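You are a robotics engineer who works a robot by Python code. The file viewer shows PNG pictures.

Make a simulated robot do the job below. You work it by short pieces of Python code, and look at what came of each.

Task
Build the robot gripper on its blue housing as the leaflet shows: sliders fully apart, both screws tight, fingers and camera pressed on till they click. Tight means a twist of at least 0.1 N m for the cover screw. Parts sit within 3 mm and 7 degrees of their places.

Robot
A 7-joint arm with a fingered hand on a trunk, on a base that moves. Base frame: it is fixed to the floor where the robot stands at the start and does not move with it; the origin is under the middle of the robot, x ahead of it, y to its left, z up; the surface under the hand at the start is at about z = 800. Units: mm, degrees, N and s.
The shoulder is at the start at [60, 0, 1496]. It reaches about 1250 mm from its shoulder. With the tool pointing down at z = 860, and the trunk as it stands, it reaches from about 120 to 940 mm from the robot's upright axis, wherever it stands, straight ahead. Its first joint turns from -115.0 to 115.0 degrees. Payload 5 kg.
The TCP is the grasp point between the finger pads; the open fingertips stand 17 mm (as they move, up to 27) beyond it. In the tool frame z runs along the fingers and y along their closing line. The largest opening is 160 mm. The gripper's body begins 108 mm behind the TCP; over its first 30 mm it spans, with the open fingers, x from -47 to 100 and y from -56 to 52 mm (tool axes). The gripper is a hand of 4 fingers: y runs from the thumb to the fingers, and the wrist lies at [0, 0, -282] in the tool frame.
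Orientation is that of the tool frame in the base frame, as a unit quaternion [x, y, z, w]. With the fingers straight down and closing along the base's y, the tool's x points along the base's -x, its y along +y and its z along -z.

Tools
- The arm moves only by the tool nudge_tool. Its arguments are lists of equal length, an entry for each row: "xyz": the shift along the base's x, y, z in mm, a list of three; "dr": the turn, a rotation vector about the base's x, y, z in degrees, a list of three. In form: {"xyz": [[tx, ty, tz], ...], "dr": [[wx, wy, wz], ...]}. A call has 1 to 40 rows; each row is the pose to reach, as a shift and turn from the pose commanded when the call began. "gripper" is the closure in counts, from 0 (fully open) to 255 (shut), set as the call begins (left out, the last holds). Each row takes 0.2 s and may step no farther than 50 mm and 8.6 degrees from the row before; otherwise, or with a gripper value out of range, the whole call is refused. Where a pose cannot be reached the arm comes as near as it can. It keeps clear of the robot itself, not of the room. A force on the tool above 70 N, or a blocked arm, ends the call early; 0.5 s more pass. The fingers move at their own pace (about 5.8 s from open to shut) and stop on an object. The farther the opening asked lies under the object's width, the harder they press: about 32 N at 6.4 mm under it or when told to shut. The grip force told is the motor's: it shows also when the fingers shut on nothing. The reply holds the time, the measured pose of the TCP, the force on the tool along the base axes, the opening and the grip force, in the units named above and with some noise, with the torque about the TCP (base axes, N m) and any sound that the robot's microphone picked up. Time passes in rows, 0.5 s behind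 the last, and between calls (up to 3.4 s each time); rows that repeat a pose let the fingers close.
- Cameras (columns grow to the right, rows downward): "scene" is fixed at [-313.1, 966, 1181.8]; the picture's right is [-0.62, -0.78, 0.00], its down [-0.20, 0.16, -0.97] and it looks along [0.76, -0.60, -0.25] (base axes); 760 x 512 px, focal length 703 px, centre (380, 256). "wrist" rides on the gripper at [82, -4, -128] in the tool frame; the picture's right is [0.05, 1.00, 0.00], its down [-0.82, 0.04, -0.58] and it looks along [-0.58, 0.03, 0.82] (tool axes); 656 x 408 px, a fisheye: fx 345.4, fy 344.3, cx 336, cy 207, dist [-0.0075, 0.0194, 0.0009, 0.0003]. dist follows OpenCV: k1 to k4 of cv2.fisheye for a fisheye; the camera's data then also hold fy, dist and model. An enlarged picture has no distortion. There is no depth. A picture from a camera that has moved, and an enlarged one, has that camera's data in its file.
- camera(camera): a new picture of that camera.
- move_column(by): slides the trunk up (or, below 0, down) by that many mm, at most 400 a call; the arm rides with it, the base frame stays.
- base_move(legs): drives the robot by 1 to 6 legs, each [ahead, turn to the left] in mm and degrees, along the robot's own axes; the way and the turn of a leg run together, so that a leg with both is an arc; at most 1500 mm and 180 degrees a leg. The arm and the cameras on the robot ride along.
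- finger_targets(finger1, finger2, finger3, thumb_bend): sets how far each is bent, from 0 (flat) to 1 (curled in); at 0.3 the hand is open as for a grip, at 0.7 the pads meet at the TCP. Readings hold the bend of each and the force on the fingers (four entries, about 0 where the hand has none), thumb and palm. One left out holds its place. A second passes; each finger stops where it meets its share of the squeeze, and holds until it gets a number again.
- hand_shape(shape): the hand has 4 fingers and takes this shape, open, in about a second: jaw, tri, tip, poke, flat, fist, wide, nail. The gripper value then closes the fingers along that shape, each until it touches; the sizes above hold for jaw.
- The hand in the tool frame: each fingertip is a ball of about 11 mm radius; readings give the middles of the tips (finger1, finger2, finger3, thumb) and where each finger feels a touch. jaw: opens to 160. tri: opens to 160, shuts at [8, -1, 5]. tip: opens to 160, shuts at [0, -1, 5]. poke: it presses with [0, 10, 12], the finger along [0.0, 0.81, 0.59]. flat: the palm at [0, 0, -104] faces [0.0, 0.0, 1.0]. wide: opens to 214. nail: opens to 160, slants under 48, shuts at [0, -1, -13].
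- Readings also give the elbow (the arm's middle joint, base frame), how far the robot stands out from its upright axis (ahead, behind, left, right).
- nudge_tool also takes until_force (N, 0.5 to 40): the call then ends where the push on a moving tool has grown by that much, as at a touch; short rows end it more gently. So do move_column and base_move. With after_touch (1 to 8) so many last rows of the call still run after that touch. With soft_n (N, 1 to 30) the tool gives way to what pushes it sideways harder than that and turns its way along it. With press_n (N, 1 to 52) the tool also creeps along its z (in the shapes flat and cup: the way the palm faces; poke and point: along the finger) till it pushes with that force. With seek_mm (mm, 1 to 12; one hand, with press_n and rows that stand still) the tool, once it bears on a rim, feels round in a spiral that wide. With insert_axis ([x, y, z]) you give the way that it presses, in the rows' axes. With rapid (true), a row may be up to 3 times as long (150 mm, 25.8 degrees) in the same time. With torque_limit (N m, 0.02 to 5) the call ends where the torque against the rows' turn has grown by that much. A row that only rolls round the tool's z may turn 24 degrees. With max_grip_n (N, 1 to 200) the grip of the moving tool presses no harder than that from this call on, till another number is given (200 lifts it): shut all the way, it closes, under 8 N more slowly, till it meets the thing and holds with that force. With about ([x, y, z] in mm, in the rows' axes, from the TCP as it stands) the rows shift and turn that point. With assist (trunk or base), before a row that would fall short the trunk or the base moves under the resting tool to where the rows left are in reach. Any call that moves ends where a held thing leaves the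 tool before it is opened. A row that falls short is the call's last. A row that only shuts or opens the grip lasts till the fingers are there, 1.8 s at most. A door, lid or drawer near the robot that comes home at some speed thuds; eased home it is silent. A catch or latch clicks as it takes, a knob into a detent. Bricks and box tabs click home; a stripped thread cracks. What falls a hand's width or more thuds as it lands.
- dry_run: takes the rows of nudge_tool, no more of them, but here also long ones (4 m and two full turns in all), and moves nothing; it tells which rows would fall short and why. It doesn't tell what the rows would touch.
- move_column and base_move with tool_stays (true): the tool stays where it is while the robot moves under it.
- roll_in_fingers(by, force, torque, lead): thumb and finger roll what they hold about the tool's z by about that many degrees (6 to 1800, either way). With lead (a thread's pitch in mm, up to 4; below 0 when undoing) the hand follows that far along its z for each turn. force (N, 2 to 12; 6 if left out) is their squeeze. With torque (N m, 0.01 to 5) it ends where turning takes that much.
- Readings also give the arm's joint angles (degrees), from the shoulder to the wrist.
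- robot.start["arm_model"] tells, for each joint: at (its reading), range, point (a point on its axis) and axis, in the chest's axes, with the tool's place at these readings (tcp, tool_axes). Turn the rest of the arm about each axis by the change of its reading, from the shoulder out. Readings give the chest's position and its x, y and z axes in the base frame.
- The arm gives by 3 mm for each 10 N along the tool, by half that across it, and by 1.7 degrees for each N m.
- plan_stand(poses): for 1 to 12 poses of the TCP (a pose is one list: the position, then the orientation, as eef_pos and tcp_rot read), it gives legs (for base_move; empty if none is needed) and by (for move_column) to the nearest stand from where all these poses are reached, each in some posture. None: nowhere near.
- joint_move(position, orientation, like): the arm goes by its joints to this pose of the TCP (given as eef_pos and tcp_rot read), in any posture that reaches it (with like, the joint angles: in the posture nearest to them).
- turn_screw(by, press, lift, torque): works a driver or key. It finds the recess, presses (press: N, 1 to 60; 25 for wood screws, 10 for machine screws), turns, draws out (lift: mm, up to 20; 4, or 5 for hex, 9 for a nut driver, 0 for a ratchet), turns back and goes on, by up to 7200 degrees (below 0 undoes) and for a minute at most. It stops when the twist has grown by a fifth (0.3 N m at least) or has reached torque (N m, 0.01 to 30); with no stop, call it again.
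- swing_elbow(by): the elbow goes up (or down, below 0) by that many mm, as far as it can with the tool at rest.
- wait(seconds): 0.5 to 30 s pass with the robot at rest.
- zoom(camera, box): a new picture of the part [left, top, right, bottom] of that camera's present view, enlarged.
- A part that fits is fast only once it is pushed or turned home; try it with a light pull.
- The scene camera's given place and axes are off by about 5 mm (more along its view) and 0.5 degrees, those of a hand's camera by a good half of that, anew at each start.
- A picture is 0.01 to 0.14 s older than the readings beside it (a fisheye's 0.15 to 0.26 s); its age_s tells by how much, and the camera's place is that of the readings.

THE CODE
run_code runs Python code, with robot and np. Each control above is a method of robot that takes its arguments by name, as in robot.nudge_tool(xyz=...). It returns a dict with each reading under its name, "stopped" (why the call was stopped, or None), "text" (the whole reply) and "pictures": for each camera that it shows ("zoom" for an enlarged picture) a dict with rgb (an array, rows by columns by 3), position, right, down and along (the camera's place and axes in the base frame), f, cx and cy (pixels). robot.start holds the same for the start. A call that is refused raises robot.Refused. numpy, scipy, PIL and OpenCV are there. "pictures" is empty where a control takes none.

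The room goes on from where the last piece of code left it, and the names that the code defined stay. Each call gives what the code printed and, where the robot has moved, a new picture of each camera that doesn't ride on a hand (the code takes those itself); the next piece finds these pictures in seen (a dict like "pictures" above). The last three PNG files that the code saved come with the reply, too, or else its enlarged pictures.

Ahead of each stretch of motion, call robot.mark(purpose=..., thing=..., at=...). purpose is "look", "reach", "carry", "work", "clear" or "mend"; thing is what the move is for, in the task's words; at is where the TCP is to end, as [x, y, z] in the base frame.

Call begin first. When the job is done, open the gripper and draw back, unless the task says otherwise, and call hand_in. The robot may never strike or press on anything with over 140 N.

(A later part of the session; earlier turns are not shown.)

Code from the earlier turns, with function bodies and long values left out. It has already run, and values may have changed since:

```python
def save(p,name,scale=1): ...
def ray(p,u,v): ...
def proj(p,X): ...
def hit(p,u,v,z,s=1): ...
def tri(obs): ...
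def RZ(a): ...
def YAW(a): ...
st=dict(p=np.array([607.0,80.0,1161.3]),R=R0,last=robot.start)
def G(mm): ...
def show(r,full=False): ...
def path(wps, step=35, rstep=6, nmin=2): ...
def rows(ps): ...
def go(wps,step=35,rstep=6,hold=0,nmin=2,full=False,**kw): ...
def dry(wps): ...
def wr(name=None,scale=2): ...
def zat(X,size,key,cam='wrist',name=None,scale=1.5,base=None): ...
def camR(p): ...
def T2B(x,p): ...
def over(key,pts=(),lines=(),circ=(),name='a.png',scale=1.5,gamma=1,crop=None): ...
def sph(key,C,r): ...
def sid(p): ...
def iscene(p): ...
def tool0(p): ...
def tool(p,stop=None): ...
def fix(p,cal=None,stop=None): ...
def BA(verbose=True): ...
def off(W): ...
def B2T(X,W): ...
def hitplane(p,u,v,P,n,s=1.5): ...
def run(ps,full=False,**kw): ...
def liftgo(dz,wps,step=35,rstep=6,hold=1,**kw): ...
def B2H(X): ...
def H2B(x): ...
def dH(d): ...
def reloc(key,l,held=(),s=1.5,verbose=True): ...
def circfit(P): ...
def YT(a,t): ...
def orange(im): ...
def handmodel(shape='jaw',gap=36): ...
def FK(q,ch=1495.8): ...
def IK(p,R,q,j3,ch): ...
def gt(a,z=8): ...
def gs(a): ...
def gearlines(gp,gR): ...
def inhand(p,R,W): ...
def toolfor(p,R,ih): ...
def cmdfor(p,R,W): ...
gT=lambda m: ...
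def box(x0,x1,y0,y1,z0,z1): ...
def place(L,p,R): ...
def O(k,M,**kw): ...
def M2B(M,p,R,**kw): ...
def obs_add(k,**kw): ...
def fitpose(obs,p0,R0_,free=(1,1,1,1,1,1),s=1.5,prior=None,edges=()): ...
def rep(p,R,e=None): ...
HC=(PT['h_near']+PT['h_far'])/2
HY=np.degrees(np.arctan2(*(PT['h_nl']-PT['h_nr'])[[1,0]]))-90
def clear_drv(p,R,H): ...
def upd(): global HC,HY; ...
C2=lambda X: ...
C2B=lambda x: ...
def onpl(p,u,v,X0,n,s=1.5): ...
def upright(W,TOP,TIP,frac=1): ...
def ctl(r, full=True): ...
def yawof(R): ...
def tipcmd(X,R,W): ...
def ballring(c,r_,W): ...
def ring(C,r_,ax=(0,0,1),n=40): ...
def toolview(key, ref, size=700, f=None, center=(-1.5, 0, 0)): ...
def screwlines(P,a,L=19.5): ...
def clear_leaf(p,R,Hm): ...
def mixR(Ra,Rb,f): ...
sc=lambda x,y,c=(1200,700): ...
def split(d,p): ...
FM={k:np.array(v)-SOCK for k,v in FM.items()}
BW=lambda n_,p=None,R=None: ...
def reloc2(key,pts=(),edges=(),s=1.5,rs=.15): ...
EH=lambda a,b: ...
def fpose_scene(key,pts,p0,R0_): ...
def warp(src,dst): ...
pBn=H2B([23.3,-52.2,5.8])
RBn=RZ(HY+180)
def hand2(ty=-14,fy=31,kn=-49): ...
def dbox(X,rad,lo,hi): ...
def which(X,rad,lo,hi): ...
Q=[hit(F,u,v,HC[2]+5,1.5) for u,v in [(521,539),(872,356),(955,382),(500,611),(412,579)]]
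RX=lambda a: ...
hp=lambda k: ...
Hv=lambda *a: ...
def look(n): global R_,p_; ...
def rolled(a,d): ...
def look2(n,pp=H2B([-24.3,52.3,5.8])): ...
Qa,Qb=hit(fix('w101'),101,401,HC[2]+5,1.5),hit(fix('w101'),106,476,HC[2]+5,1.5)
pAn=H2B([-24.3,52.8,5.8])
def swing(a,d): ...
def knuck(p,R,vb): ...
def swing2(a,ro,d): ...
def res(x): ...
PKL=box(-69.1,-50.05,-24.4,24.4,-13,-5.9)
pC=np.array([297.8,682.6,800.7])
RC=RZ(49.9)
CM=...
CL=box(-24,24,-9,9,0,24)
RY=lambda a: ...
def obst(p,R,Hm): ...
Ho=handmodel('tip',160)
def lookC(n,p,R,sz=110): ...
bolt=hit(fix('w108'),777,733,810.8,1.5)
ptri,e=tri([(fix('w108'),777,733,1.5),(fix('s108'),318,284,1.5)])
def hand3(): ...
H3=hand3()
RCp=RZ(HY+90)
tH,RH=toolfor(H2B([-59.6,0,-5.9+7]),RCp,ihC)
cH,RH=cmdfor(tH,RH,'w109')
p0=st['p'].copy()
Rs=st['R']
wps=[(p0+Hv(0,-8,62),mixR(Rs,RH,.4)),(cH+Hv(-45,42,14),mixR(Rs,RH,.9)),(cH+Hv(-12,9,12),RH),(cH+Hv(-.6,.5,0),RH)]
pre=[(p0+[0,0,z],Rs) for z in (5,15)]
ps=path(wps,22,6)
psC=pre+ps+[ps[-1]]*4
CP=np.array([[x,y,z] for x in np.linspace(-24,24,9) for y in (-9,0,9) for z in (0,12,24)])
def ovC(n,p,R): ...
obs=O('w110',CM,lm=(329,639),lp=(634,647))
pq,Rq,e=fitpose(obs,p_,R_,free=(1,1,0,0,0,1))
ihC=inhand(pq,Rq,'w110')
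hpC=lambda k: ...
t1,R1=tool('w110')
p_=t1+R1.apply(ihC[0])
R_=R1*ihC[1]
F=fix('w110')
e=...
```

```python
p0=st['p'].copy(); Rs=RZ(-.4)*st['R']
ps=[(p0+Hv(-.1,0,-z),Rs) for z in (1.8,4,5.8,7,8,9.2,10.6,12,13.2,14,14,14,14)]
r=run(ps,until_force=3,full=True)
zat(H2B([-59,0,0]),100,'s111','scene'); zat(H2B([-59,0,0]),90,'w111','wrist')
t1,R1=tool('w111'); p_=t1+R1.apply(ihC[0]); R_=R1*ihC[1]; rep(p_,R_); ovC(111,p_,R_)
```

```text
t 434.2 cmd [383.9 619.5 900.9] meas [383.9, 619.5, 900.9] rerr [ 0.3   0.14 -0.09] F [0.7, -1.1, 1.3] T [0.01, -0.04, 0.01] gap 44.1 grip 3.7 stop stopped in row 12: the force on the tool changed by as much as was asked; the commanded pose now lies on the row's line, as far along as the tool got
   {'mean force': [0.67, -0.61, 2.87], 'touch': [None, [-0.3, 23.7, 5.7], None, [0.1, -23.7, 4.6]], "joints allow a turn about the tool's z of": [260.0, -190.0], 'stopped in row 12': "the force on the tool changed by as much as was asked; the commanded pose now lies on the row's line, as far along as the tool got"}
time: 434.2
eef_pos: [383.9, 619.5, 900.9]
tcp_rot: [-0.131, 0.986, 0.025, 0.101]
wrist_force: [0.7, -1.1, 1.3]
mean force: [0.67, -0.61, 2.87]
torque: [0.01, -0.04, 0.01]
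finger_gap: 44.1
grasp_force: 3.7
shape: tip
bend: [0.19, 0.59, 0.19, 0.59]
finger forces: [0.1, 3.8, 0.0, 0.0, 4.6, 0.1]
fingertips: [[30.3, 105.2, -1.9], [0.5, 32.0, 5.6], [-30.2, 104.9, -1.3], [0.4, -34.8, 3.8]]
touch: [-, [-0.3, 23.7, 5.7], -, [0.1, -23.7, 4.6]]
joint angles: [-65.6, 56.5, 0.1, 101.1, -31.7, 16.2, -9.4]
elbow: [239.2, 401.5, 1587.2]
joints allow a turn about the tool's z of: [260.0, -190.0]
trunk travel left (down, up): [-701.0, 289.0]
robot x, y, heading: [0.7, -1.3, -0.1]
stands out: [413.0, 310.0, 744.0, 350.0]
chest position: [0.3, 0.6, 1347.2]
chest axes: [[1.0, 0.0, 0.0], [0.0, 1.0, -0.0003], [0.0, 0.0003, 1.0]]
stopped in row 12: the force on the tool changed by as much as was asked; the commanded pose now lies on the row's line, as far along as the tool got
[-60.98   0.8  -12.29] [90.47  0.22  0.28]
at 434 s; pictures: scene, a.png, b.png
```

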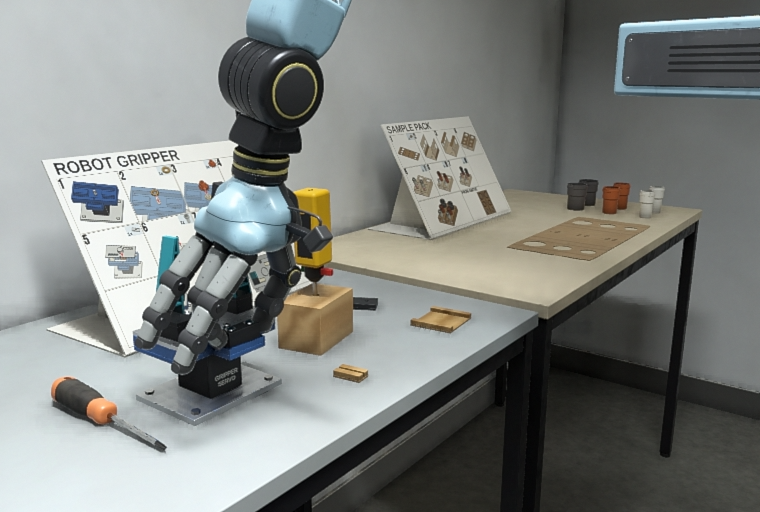

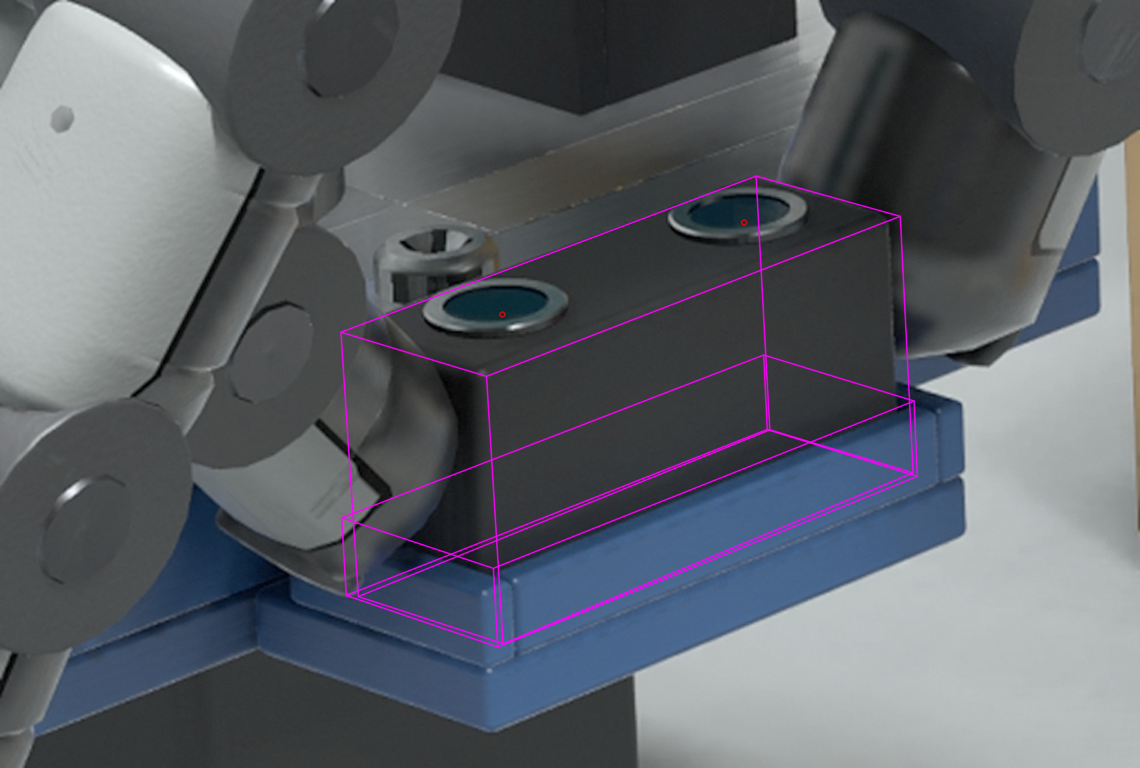

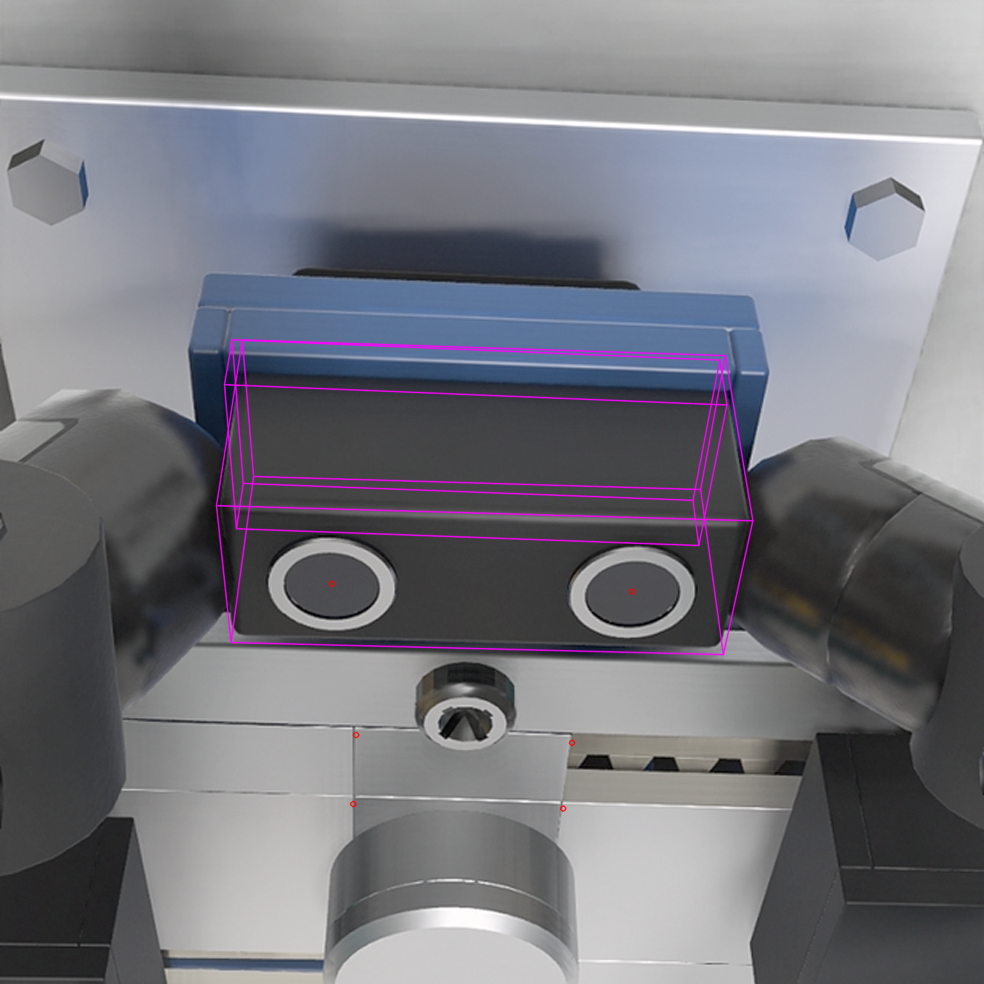

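```python
st['p']=np.r_[ps[-1][0][:2],899.3]; p0=st['p'].copy(); Rs=st['R']
robot.mark(purpose='work',thing='camera: press till it clicks, then pull lightly',at=list(map(float,p0-[0,0,1.5])))
ps=[(p0+[0,0,-z],Rs) for z in (0,0.6,1.4,2.2,3,3.8,4.6,5.2,5.2,5.2,5.2)]
r=run(ps,gripper=G(39),max_grip_n=10,until_force=13,full=True)
zat(H2B([-59,0,0]),100,'s112','scene'); zat(H2B([-59,0,0]),90,'w112','wrist')
ovC(112,H2B([-59.7,.25,-13]),RCp)
zat(H2B([-30,60,15]),130,'s112L','scene',name='c.png')
```

```text
t 436.6 cmd [386.77 617.94 894.1 ] meas [385.8, 618.4, 898.3] rerr [ 0.32  0.03 -0.09] F [3.0, -0.4, 8.6] T [-0.06, -0.06, -0.02] gap 43.6 grip 10.0 stop None
   {'mean force': [2.57, 0.11, 7.86], 'touch': [None, [0.2, 23.9, 6.2], None, [-0.1, -24.1, 4.1]], "joints allow a turn about the tool's z of": [260.0, -190.0], 'heard': 'snap'}
time: 436.6
eef_pos: [385.8, 618.4, 898.3]
tcp_rot: [-0.131, 0.986, 0.025, 0.102]
wrist_force: [3.0, -0.4, 8.6]
mean force: [2.57, 0.11, 7.86]
torque: [-0.06, -0.06, -0.02]
finger_gap: 43.6
grasp_force: 10.0
shape: tip
bend: [0.27, 0.6, 0.27, 0.59]
finger forces: [0.1, 9.7, 0.1, 0.0, 10.0, 0.0]
fingertips: [[30.3, 95.1, 4.7], [-0.1, 31.3, 6.5], [-30.3, 94.8, 4.8], [0.7, -34.3, 3.3]]
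touch: [-, [0.2, 23.9, 6.2], -, [-0.1, -24.1, 4.1]]
joint angles: [-65.8, 56.7, -0.1, 101.0, -31.8, 16.0, -9.2]
elbow: [242.1, 402.3, 1585.0]
joints allow a turn about the tool's z of: [260.0, -190.0]
trunk travel left (down, up): [-701.0, 289.0]
robot x, y, heading: [0.7, -1.3, -0.1]
stands out: [413.0, 310.0, 734.0, 350.0]
chest position: [-0.2, -0.6, 1345.5]
chest axes: [[1.0, 0.0, 0.0], [0.0, 1.0, -0.0001], [0.0, 0.0001, 1.0]]
heard: snap
at 437 s; pictures: scene, a.png, b.png, c.png
```

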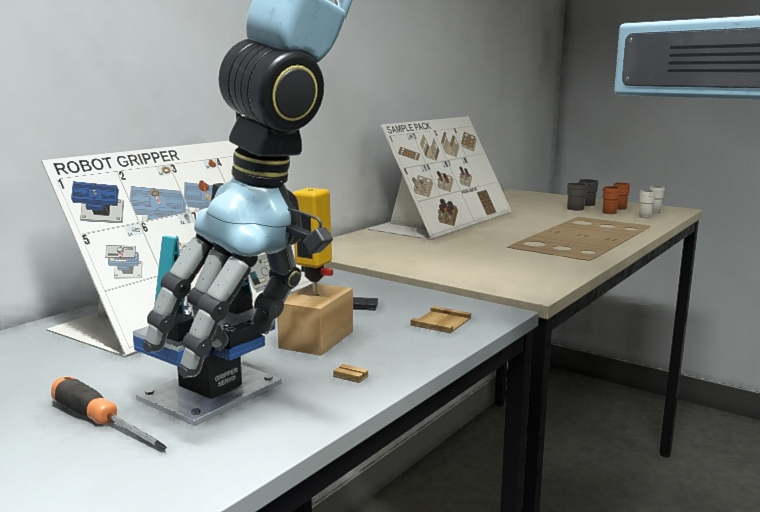

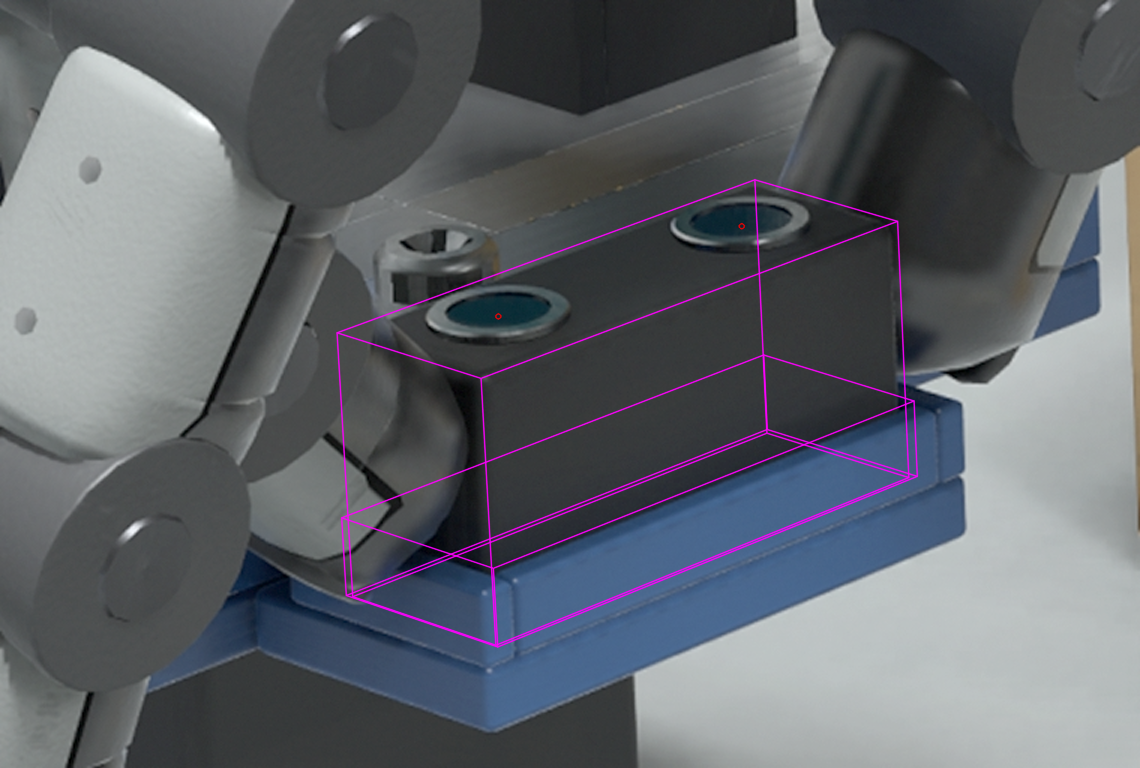

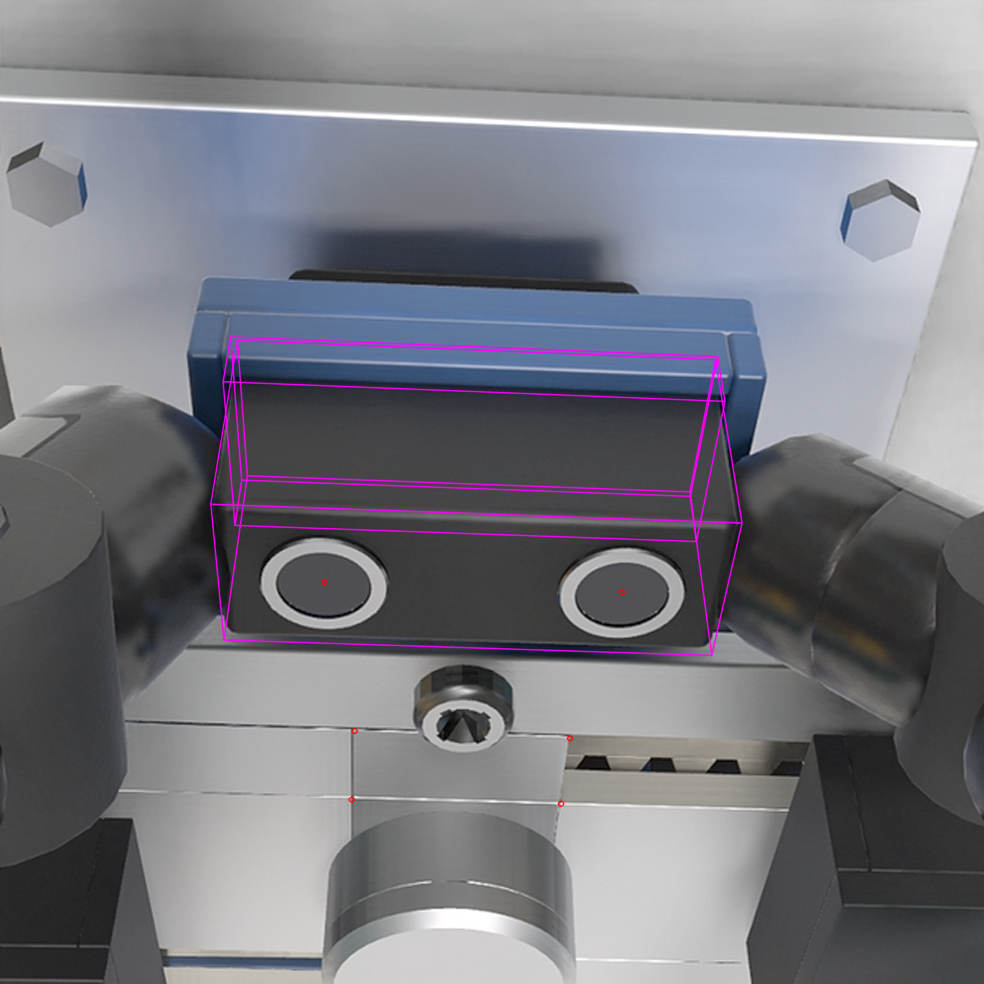

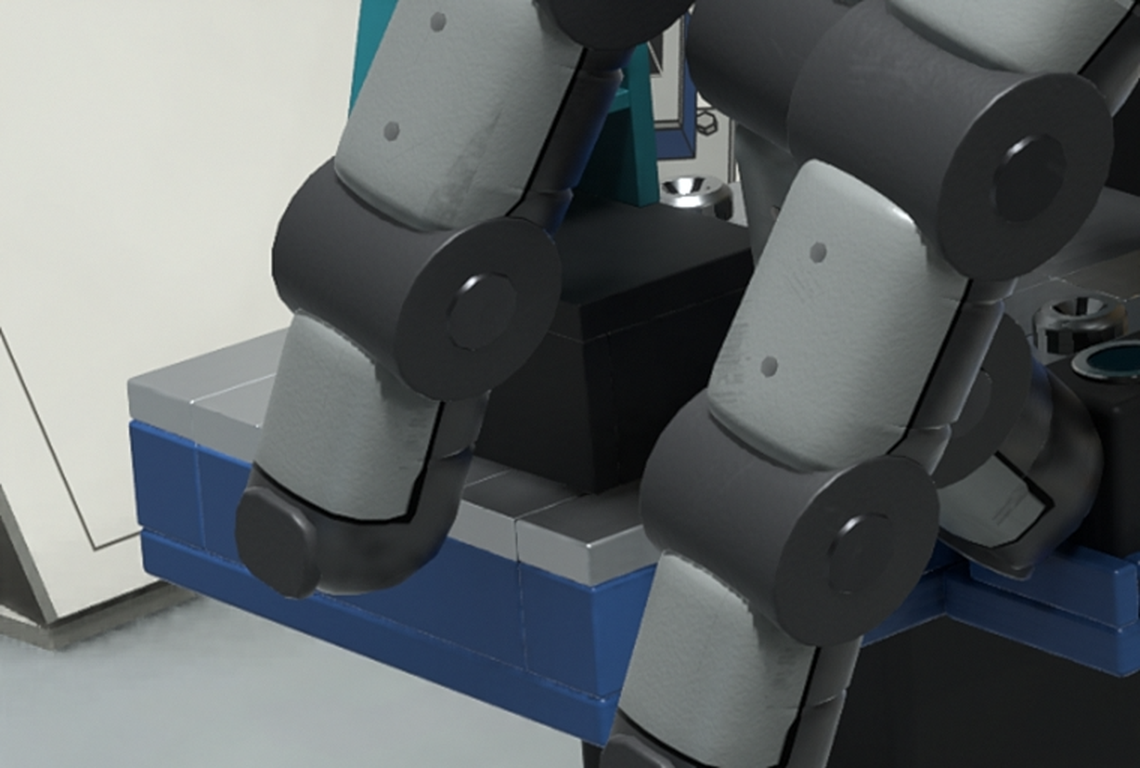

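```python
p0=st['p'].copy()
r=run([(p0+[0,0,z],Rs) for z in (2,4,5.6,6.8,7.6,7.6,7.6,7.6)],full=True)
zat(H2B([-59,0,0]),100,'s113','scene'); zat(H2B([-59,0,0]),90,'w113','wrist')
ovC(113,H2B([-59.7,.25,-13]),RCp)
```

```text
t 438.3 cmd [386.77 617.94 901.7 ] meas [385.5, 619.5, 900.4] rerr [ 0.06  0.22 -0.11] F [1.3, -1.2, -7.0] T [-0.02, 0.0, -0.02] gap 43.0 grip 10.1 stop None
   {'mean force': [0.65, -0.03, -6.26], 'touch': [None, [0.1, 24.3, 6.0], None, [-0.1, -24.0, 4.7]], "joints allow a turn about the tool's z of": [260.0, -190.0]}
time: 438.3
eef_pos: [385.5, 619.5, 900.4]
tcp_rot: [-0.131, 0.986, 0.023, 0.1]
wrist_force: [1.3, -1.2, -7.0]
mean force: [0.65, -0.03, -6.26]
torque: [-0.02, 0.0, -0.02]
finger_gap: 43.0
grasp_force: 10.1
shape: tip
bend: [0.27, 0.6, 0.27, 0.59]
finger forces: [0.0, 8.0, 0.0, 0.0, 8.7, 0.0]
fingertips: [[30.3, 95.1, 4.7], [0.6, 32.0, 5.8], [-30.3, 94.8, 4.8], [0.0, -35.0, 4.1]]
touch: [-, [0.1, 24.3, 6.0], -, [-0.1, -24.0, 4.7]]
joint angles: [-65.5, 56.5, 0.1, 101.1, -31.7, 16.2, -9.4]
elbow: [243.9, 399.9, 1585.3]
joints allow a turn about the tool's z of: [260.0, -190.0]
trunk travel left (down, up): [-701.0, 289.0]
robot x, y, heading: [0.7, -1.3, -0.1]
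stands out: [414.0, 310.0, 734.0, 350.0]
chest position: [0.1, 1.0, 1345.4]
chest axes: [[1.0, 0.0001, -0.0002], [-0.0001, 1.0, -0.0006], [0.0002, 0.0006, 1.0]]
at 438 s; pictures: scene, a.png, b.png
```

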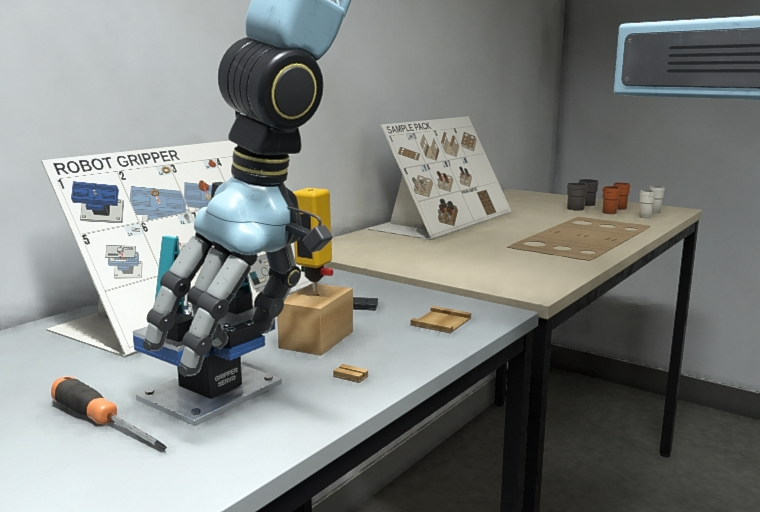

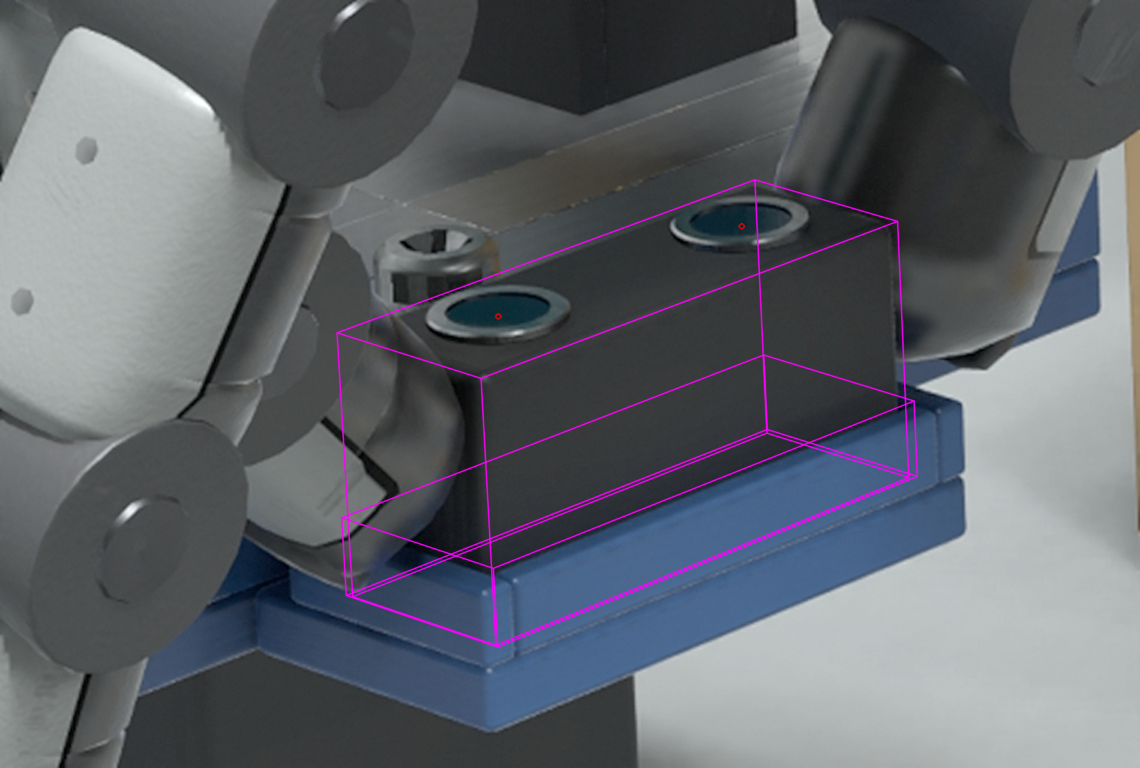

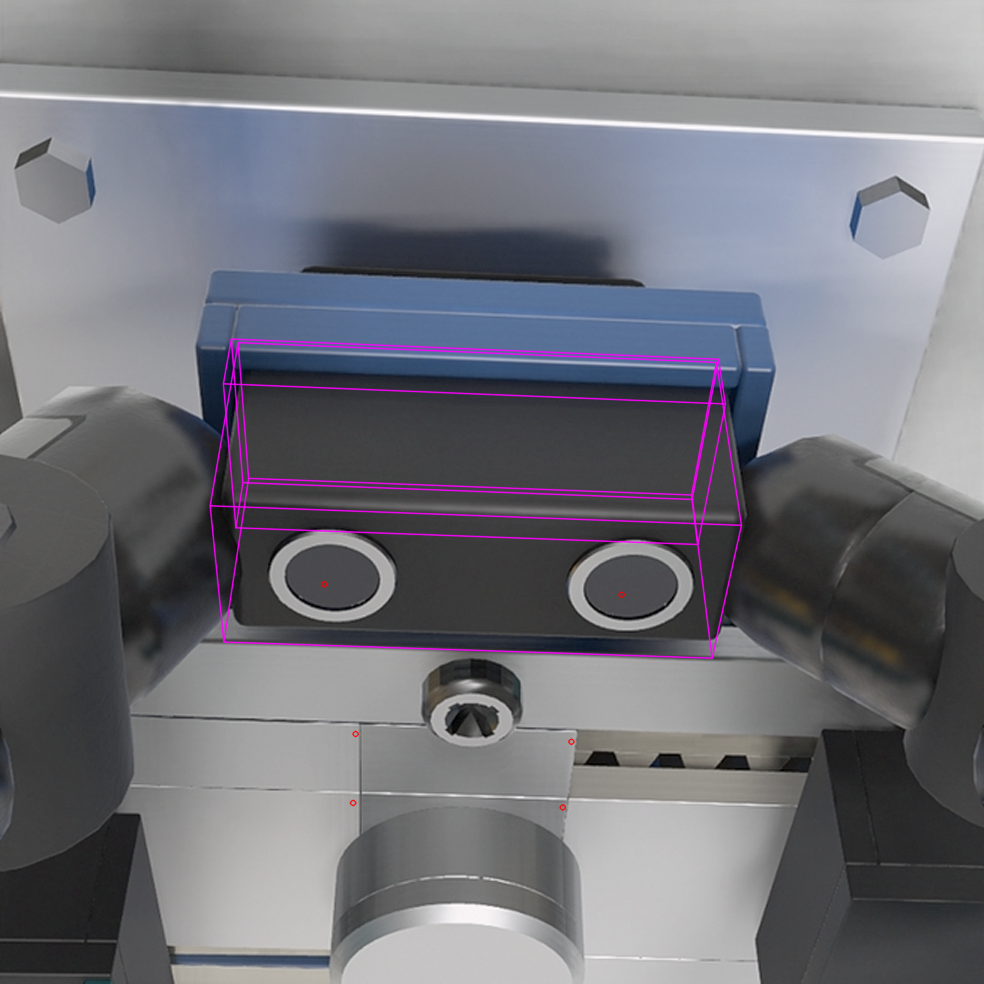

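```python
p0=st['p'].copy(); pE=H2B([-150,-45,125])
pre=[(p0+[0,0,z],Rs) for z in (-1,-1.8,-2.2,-1.5)]+[(p0+Hv(-1,0,6),Rs),(p0+Hv(-6,0,20),Rs)]
st['p']=pre[-1][0]; ps=path([(p0+Hv(-35,-8,55),Rs),(pE,Rs)],30,6); st['p']=p0
ps=pre+ps+[ps[-1]]*3
for i,(p,R) in enumerate(ps[:-3]): print(obst(p,R,handmodel('tip',min(160,46+5.4*i))),clear_drv(p,R,Ho))
robot.mark(purpose='clear',thing='camera',at=list(map(float,pE)))
r=run(ps,gripper=0,max_grip_n=200,full=True)
zat(H2B([-10,0,45]),290,'s114','scene',name='a.png'); zat(H2B([-10,0,35]),230,'w114','wrist',name='b.png')
zat(np.array([720,500,920]),520,'s114leaf','scene',name='c.png')
```

```text
{'hous': 4.5, 'pock': -2.2, 'Lf': 14.0, 'Lb': 27.0, 'Rb': 26.6, 'sd': 84.7, 'tab': 79.4} (np.float64(79.2), np.float64(62.7))
{'hous': 4.5, 'pock': -1.3, 'Lf': 13.7, 'Lb': 27.0, 'Rb': 26.3, 'sd': 84.0, 'tab': 78.7} (np.float64(79.2), np.float64(62.2))
{'hous': 4.5, 'pock': 0.3, 'Lf': 13.5, 'Lb': 27.0, 'Rb': 26.2, 'sd': 83.6, 'tab': 78.3} (np.float64(79.2), np.float64(62.0))
{'hous': 4.5, 'pock': 2.9, 'Lf': 13.5, 'Lb': 27.0, 'Rb': 26.4, 'sd': 84.2, 'tab': 79.1} (np.float64(79.2), np.float64(62.4))
{'hous': 6.6, 'pock': 10.0, 'Lf': 14.5, 'Lb': 28.0, 'Rb': 30.4, 'sd': 91.4, 'tab': 86.6} (np.float64(79.7), np.float64(67.5))
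{'hous': 18.1, 'pock': 22.9, 'Lf': 19.5, 'Lb': 33.6, 'Rb': 41.2, 'sd': 106.2, 'tab': 100.7} (np.float64(82.4), np.float64(77.9))
{'hous': 32.4, 'pock': 33.1, 'Lf': 29.7, 'Lb': 43.1, 'Rb': 50.4, 'sd': 120.1, 'tab': 111.8} (np.float64(85.7), np.float64(85.5))
{'hous': 61.1, 'pock': 56.7, 'Lf': 54.8, 'Lb': 62.7, 'Rb': 68.7, 'sd': 143.8, 'tab': 134.0} (np.float64(94.6), np.float64(104.8))
{'hous': 87.9, 'pock': 80.2, 'Lf': 80.4, 'Lb': 77.6, 'Rb': 87.3, 'sd': 168.3, 'tab': 153.8} (np.float64(101.8), np.float64(122.9))
{'hous': 114.5, 'pock': 105.6, 'Lf': 106.9, 'Lb': 91.3, 'Rb': 107.5, 'sd': 193.7, 'tab': 173.5} (np.float64(112.0), np.float64(144.1))
{'hous': 133.1, 'pock': 123.8, 'Lf': 125.8, 'Lb': 101.6, 'Rb': 122.4, 'sd': 211.6, 'tab': 187.2} (np.float64(120.7), np.float64(160.2))
{'hous': 142.4, 'pock': 132.9, 'Lf': 135.1, 'Lb': 107.6, 'Rb': 130.5, 'sd': 220.1, 'tab': 194.2} (np.float64(125.6), np.float64(168.7))
t 441.6 cmd [ 313.09  552.24 1014.91] meas [310.8, 554.6, 1015.8] rerr [ 0.3   0.14 -0.09] F [0.7, 0.4, 0.3] T [-0.03, 0.02, -0.04] gap 159.5 grip 0.0 stop None
   {'mean force': [-0.03, -0.16, 0.2], "joints allow a turn about the tool's z of": [210.0, -200.0]}
time: 441.6
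eef_pos: [310.8, 554.6, 1015.8]
tcp_rot: [-0.131, 0.986, 0.025, 0.101]
wrist_force: [0.7, 0.4, 0.3]
mean force: [-0.03, -0.16, 0.2]
torque: [-0.03, 0.02, -0.04]
finger_gap: 159.5
grasp_force: 0.0
shape: tip
bend: [0.01, 0.3, 0.01, 0.28]
finger forces: [0.1, 0.1, 0.0, 0.0, 0.1, 0.0]
fingertips: [[30.2, 125.0, -15.6], [0.3, 89.4, 5.9], [-29.7, 125.2, -14.5], [-0.2, -92.8, 3.7]]
joint angles: [-70.6, 39.9, -0.9, 117.9, -30.9, 16.5, -5.9]
elbow: [179.0, 330.5, 1702.2]
joints allow a turn about the tool's z of: [210.0, -200.0]
trunk travel left (down, up): [-701.0, 289.0]
robot x, y, heading: [0.7, -1.3, -0.1]
stands out: [353.0, 310.0, 698.0, 350.0]
chest position: [0.0, 0.8, 1345.4]
chest axes: [[1.0, 0.0, -0.0001], [0.0, 1.0, -0.0005], [0.0001, 0.0005, 1.0]]
at 442 s; pictures: scene, a.png, b.png, c.png
```

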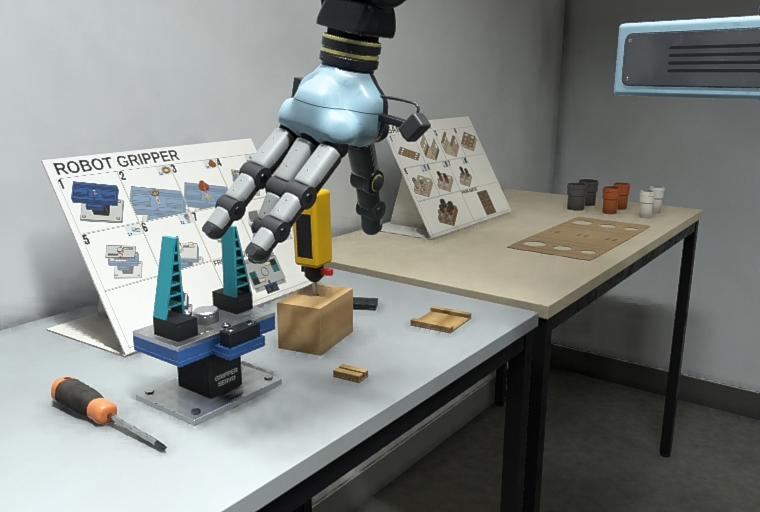

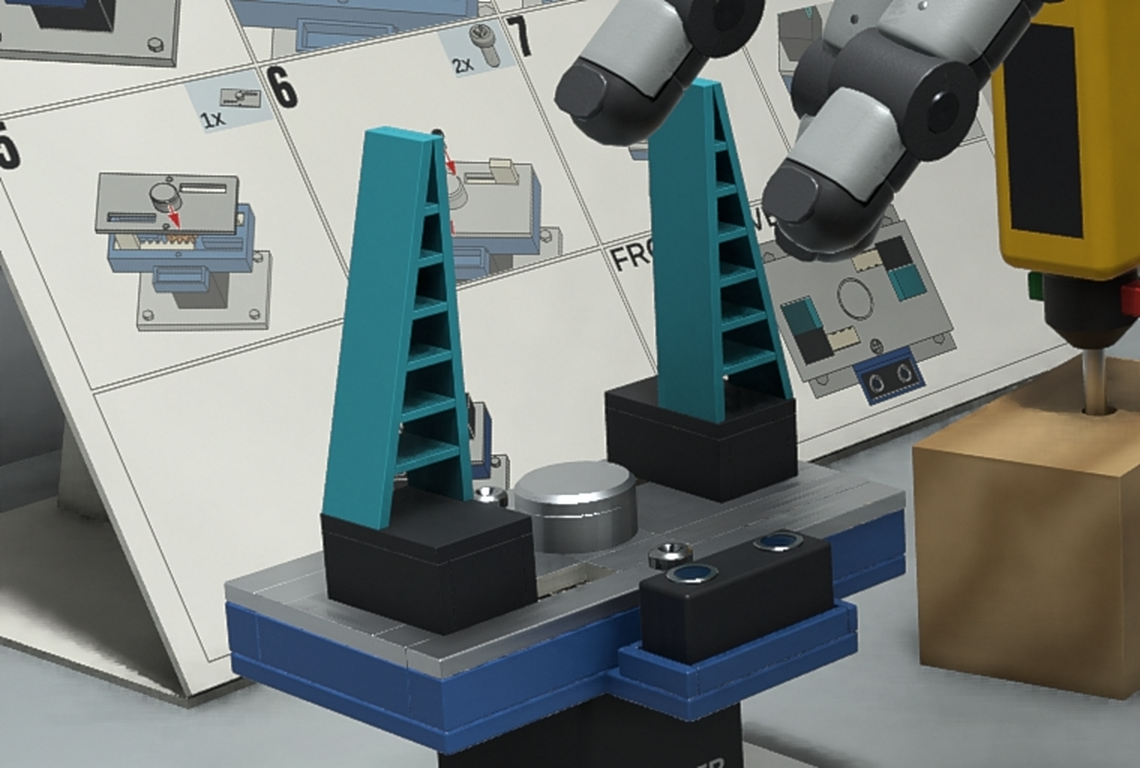

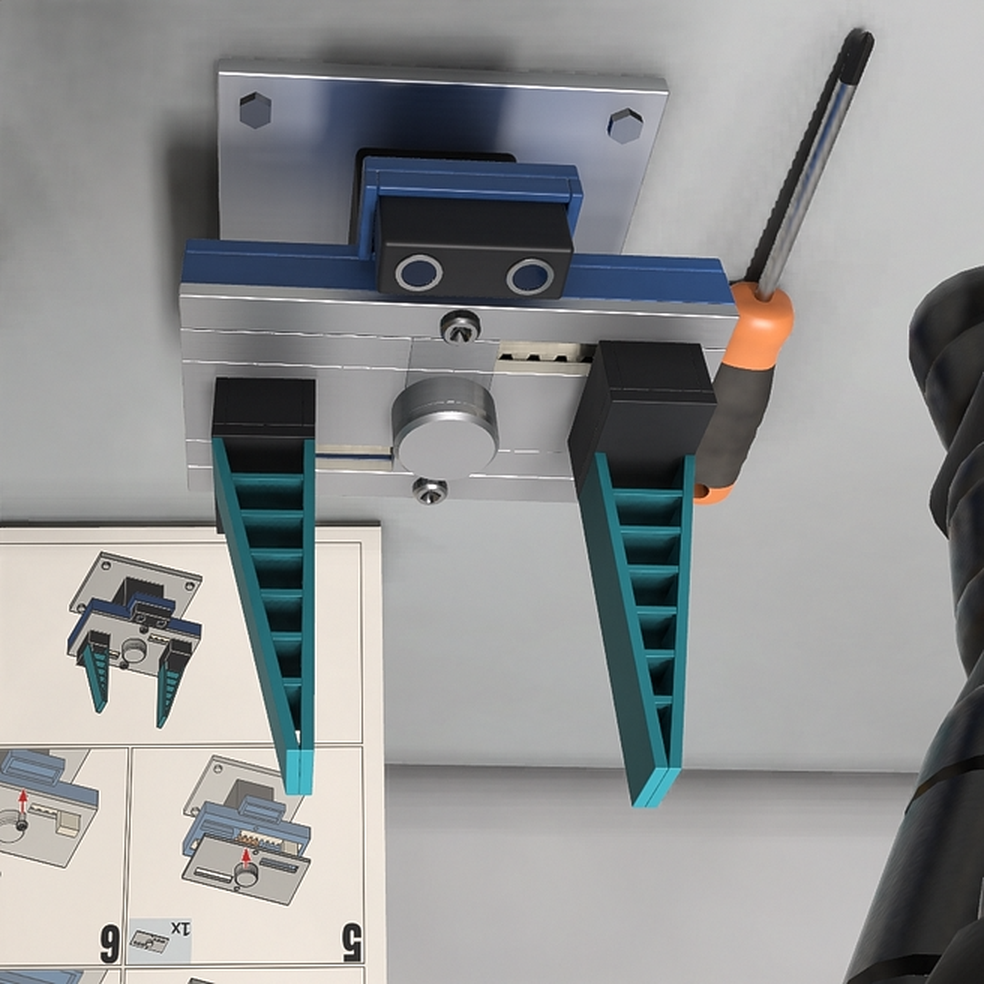

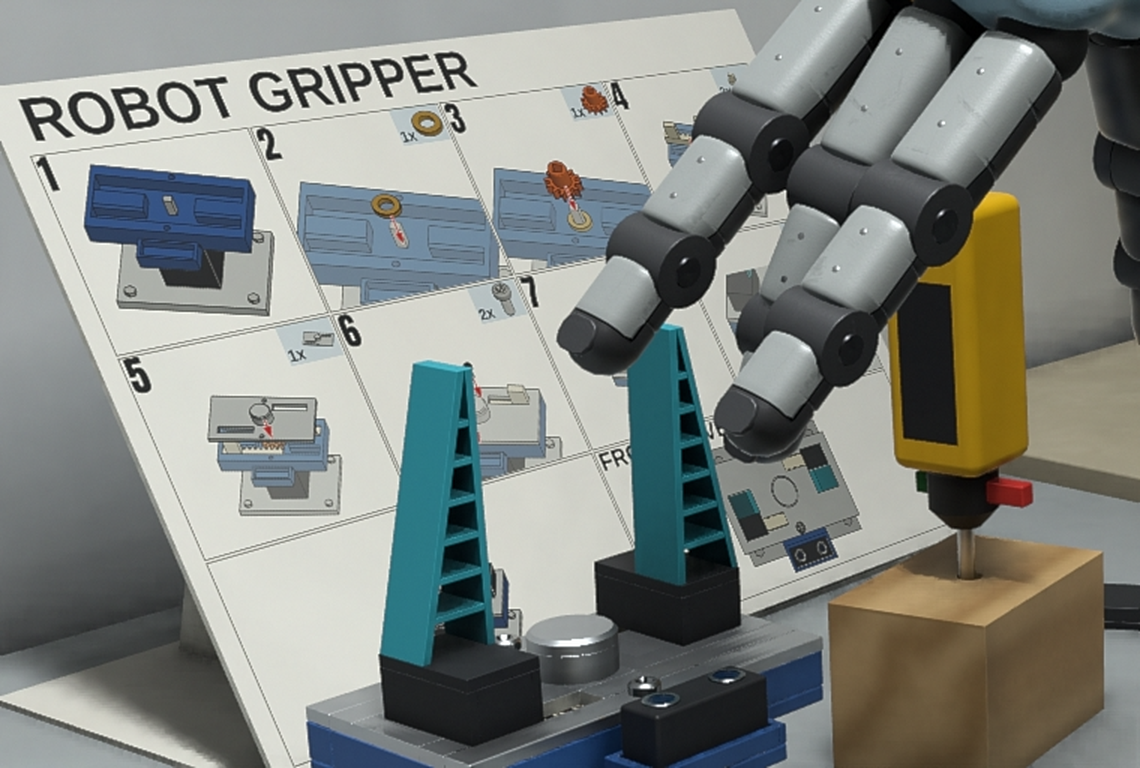

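```python
reloc('w114',[(Q[3],738,317),(H2B([-42.87,-74.89,5]),180,294),(Q[2],501,342),(Qa,412,338),(Qb,409,369)])
obs=O('s114',FM,t_ss=(436,547),b_ss=(443,634),t_sf=(531,516),b_sf=(537,600),t_bs=(321,513),b_bs=(329,598))+O('w114',FM,b_sf=(599,341),b_ss=(703,344),t_sf=(608,402),t_ss=(716,405),k_sf=(656,767),k_bf=(633,805))
pL,RL,e=fitpose(obs,pAn,RZ(HY)); rep(pL,RL,e)
obs=O('s114',FM,t_sf=(605,393),t_bf=(717,424),t_bs=(795,398),b_bf=(720,502),b_bs=(798,475))+O('w114',FM,b_bs=(216,378),b_bf=(316,380),t_bs=(212,436),t_bf=(316,438),k_bf=(314,751),k_sf=(312,795))
pR,RR,e=fitpose(obs,pBn,RBn); rep(pR,RR,e)
for a,b in [((530,276),(692,573)),((419,272),(778,541))]:
    X,e=tri([(fix('w114'),*a,1.5),(fix('s114'),*b,1.5)]); print('lens',B2H(X),e)
save(robot.start['pictures']['scene'],'a.png',1.5)
save(robot.camera(camera='scene')['pictures']['scene'],'b.png',1.5)
```

```text
reloc [-1.93 -1.28  2.62 -0.06 -0.02  0.11] res [0.38 0.17 0.4  0.48 0.39] tool [ 310.4   553.79 1018.17] cmd-tool [ 2.68 -1.55 -3.25]
[-24.3   53.06   6.34] [ 0.18  1.38 -0.15] [0.18 0.22 0.52 0.34 0.43 0.28 0.09 1.   1.05 0.2  0.34 0.24]
[ 23.2  -51.48   5.44] [-179.83    0.02    0.27] [0.34 0.24 0.25 0.21 0.26 0.36 0.2  0.17 0.23 0.18 0.44]
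lens [-60.14  14.56  12.02] [0.19, 0.19]
lens [-59.91 -13.61  11.92] [0.22, 0.22]
at 442 s; pictures: a.png, b.png
```

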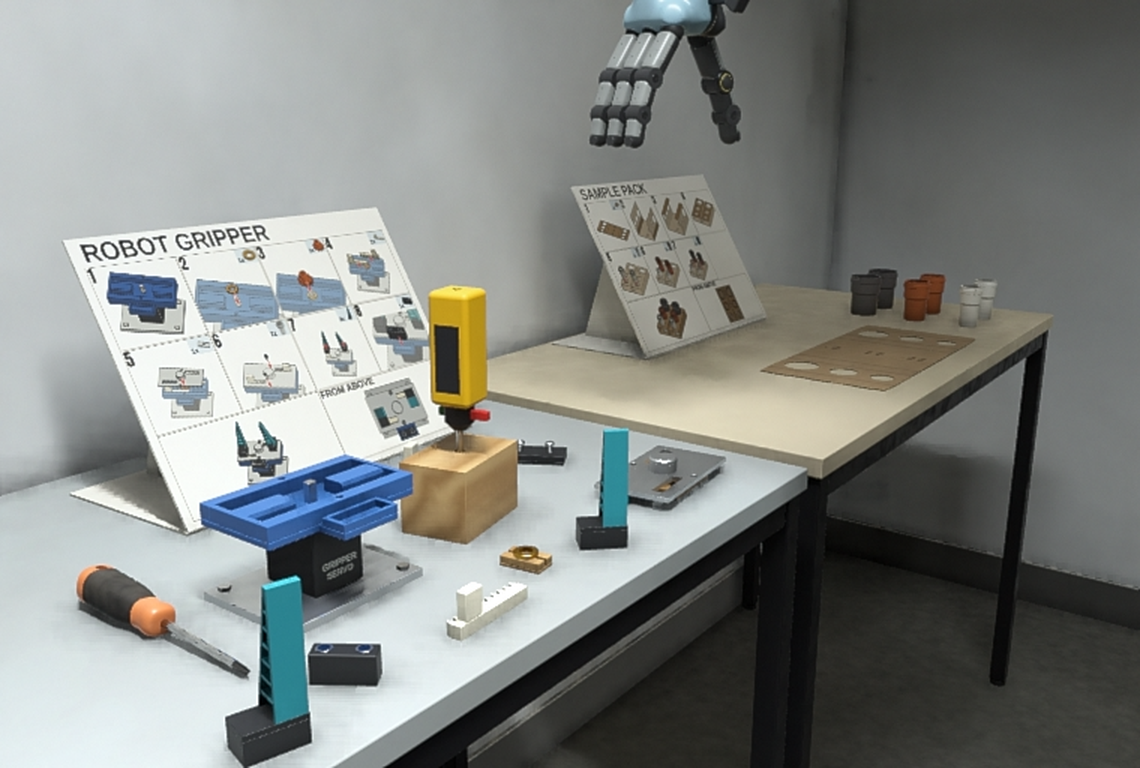

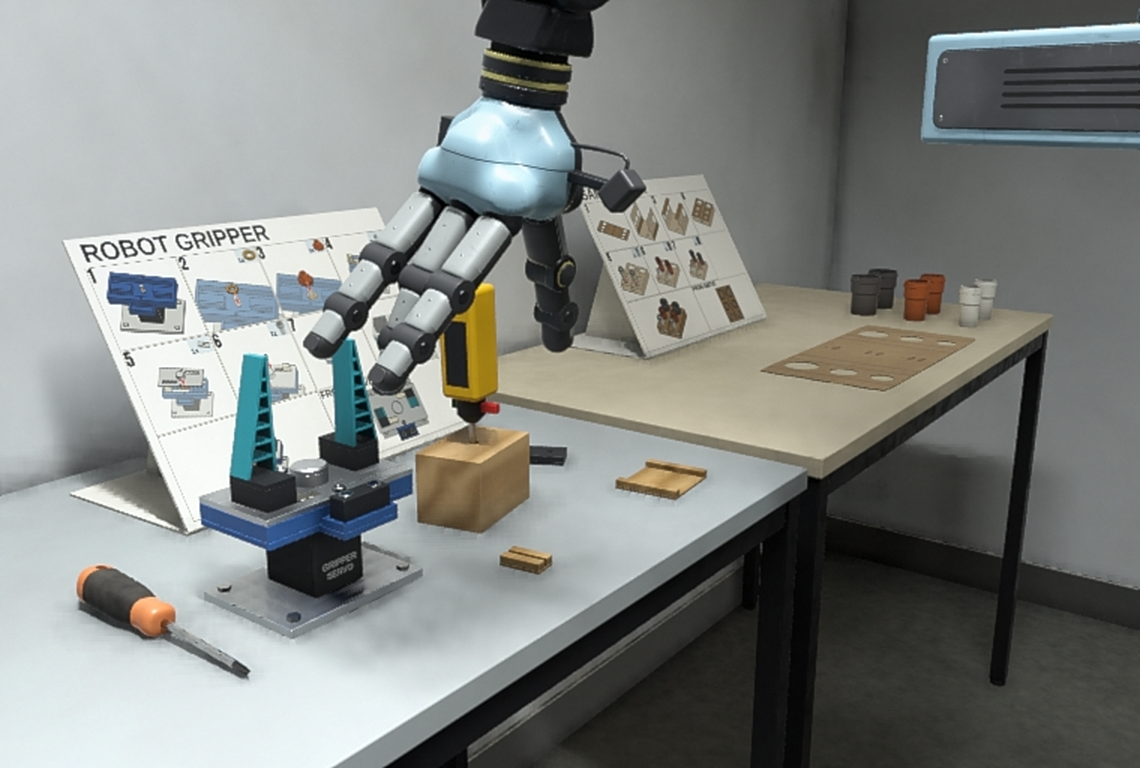

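Request:
hand_in()

```text
Handed in.
```

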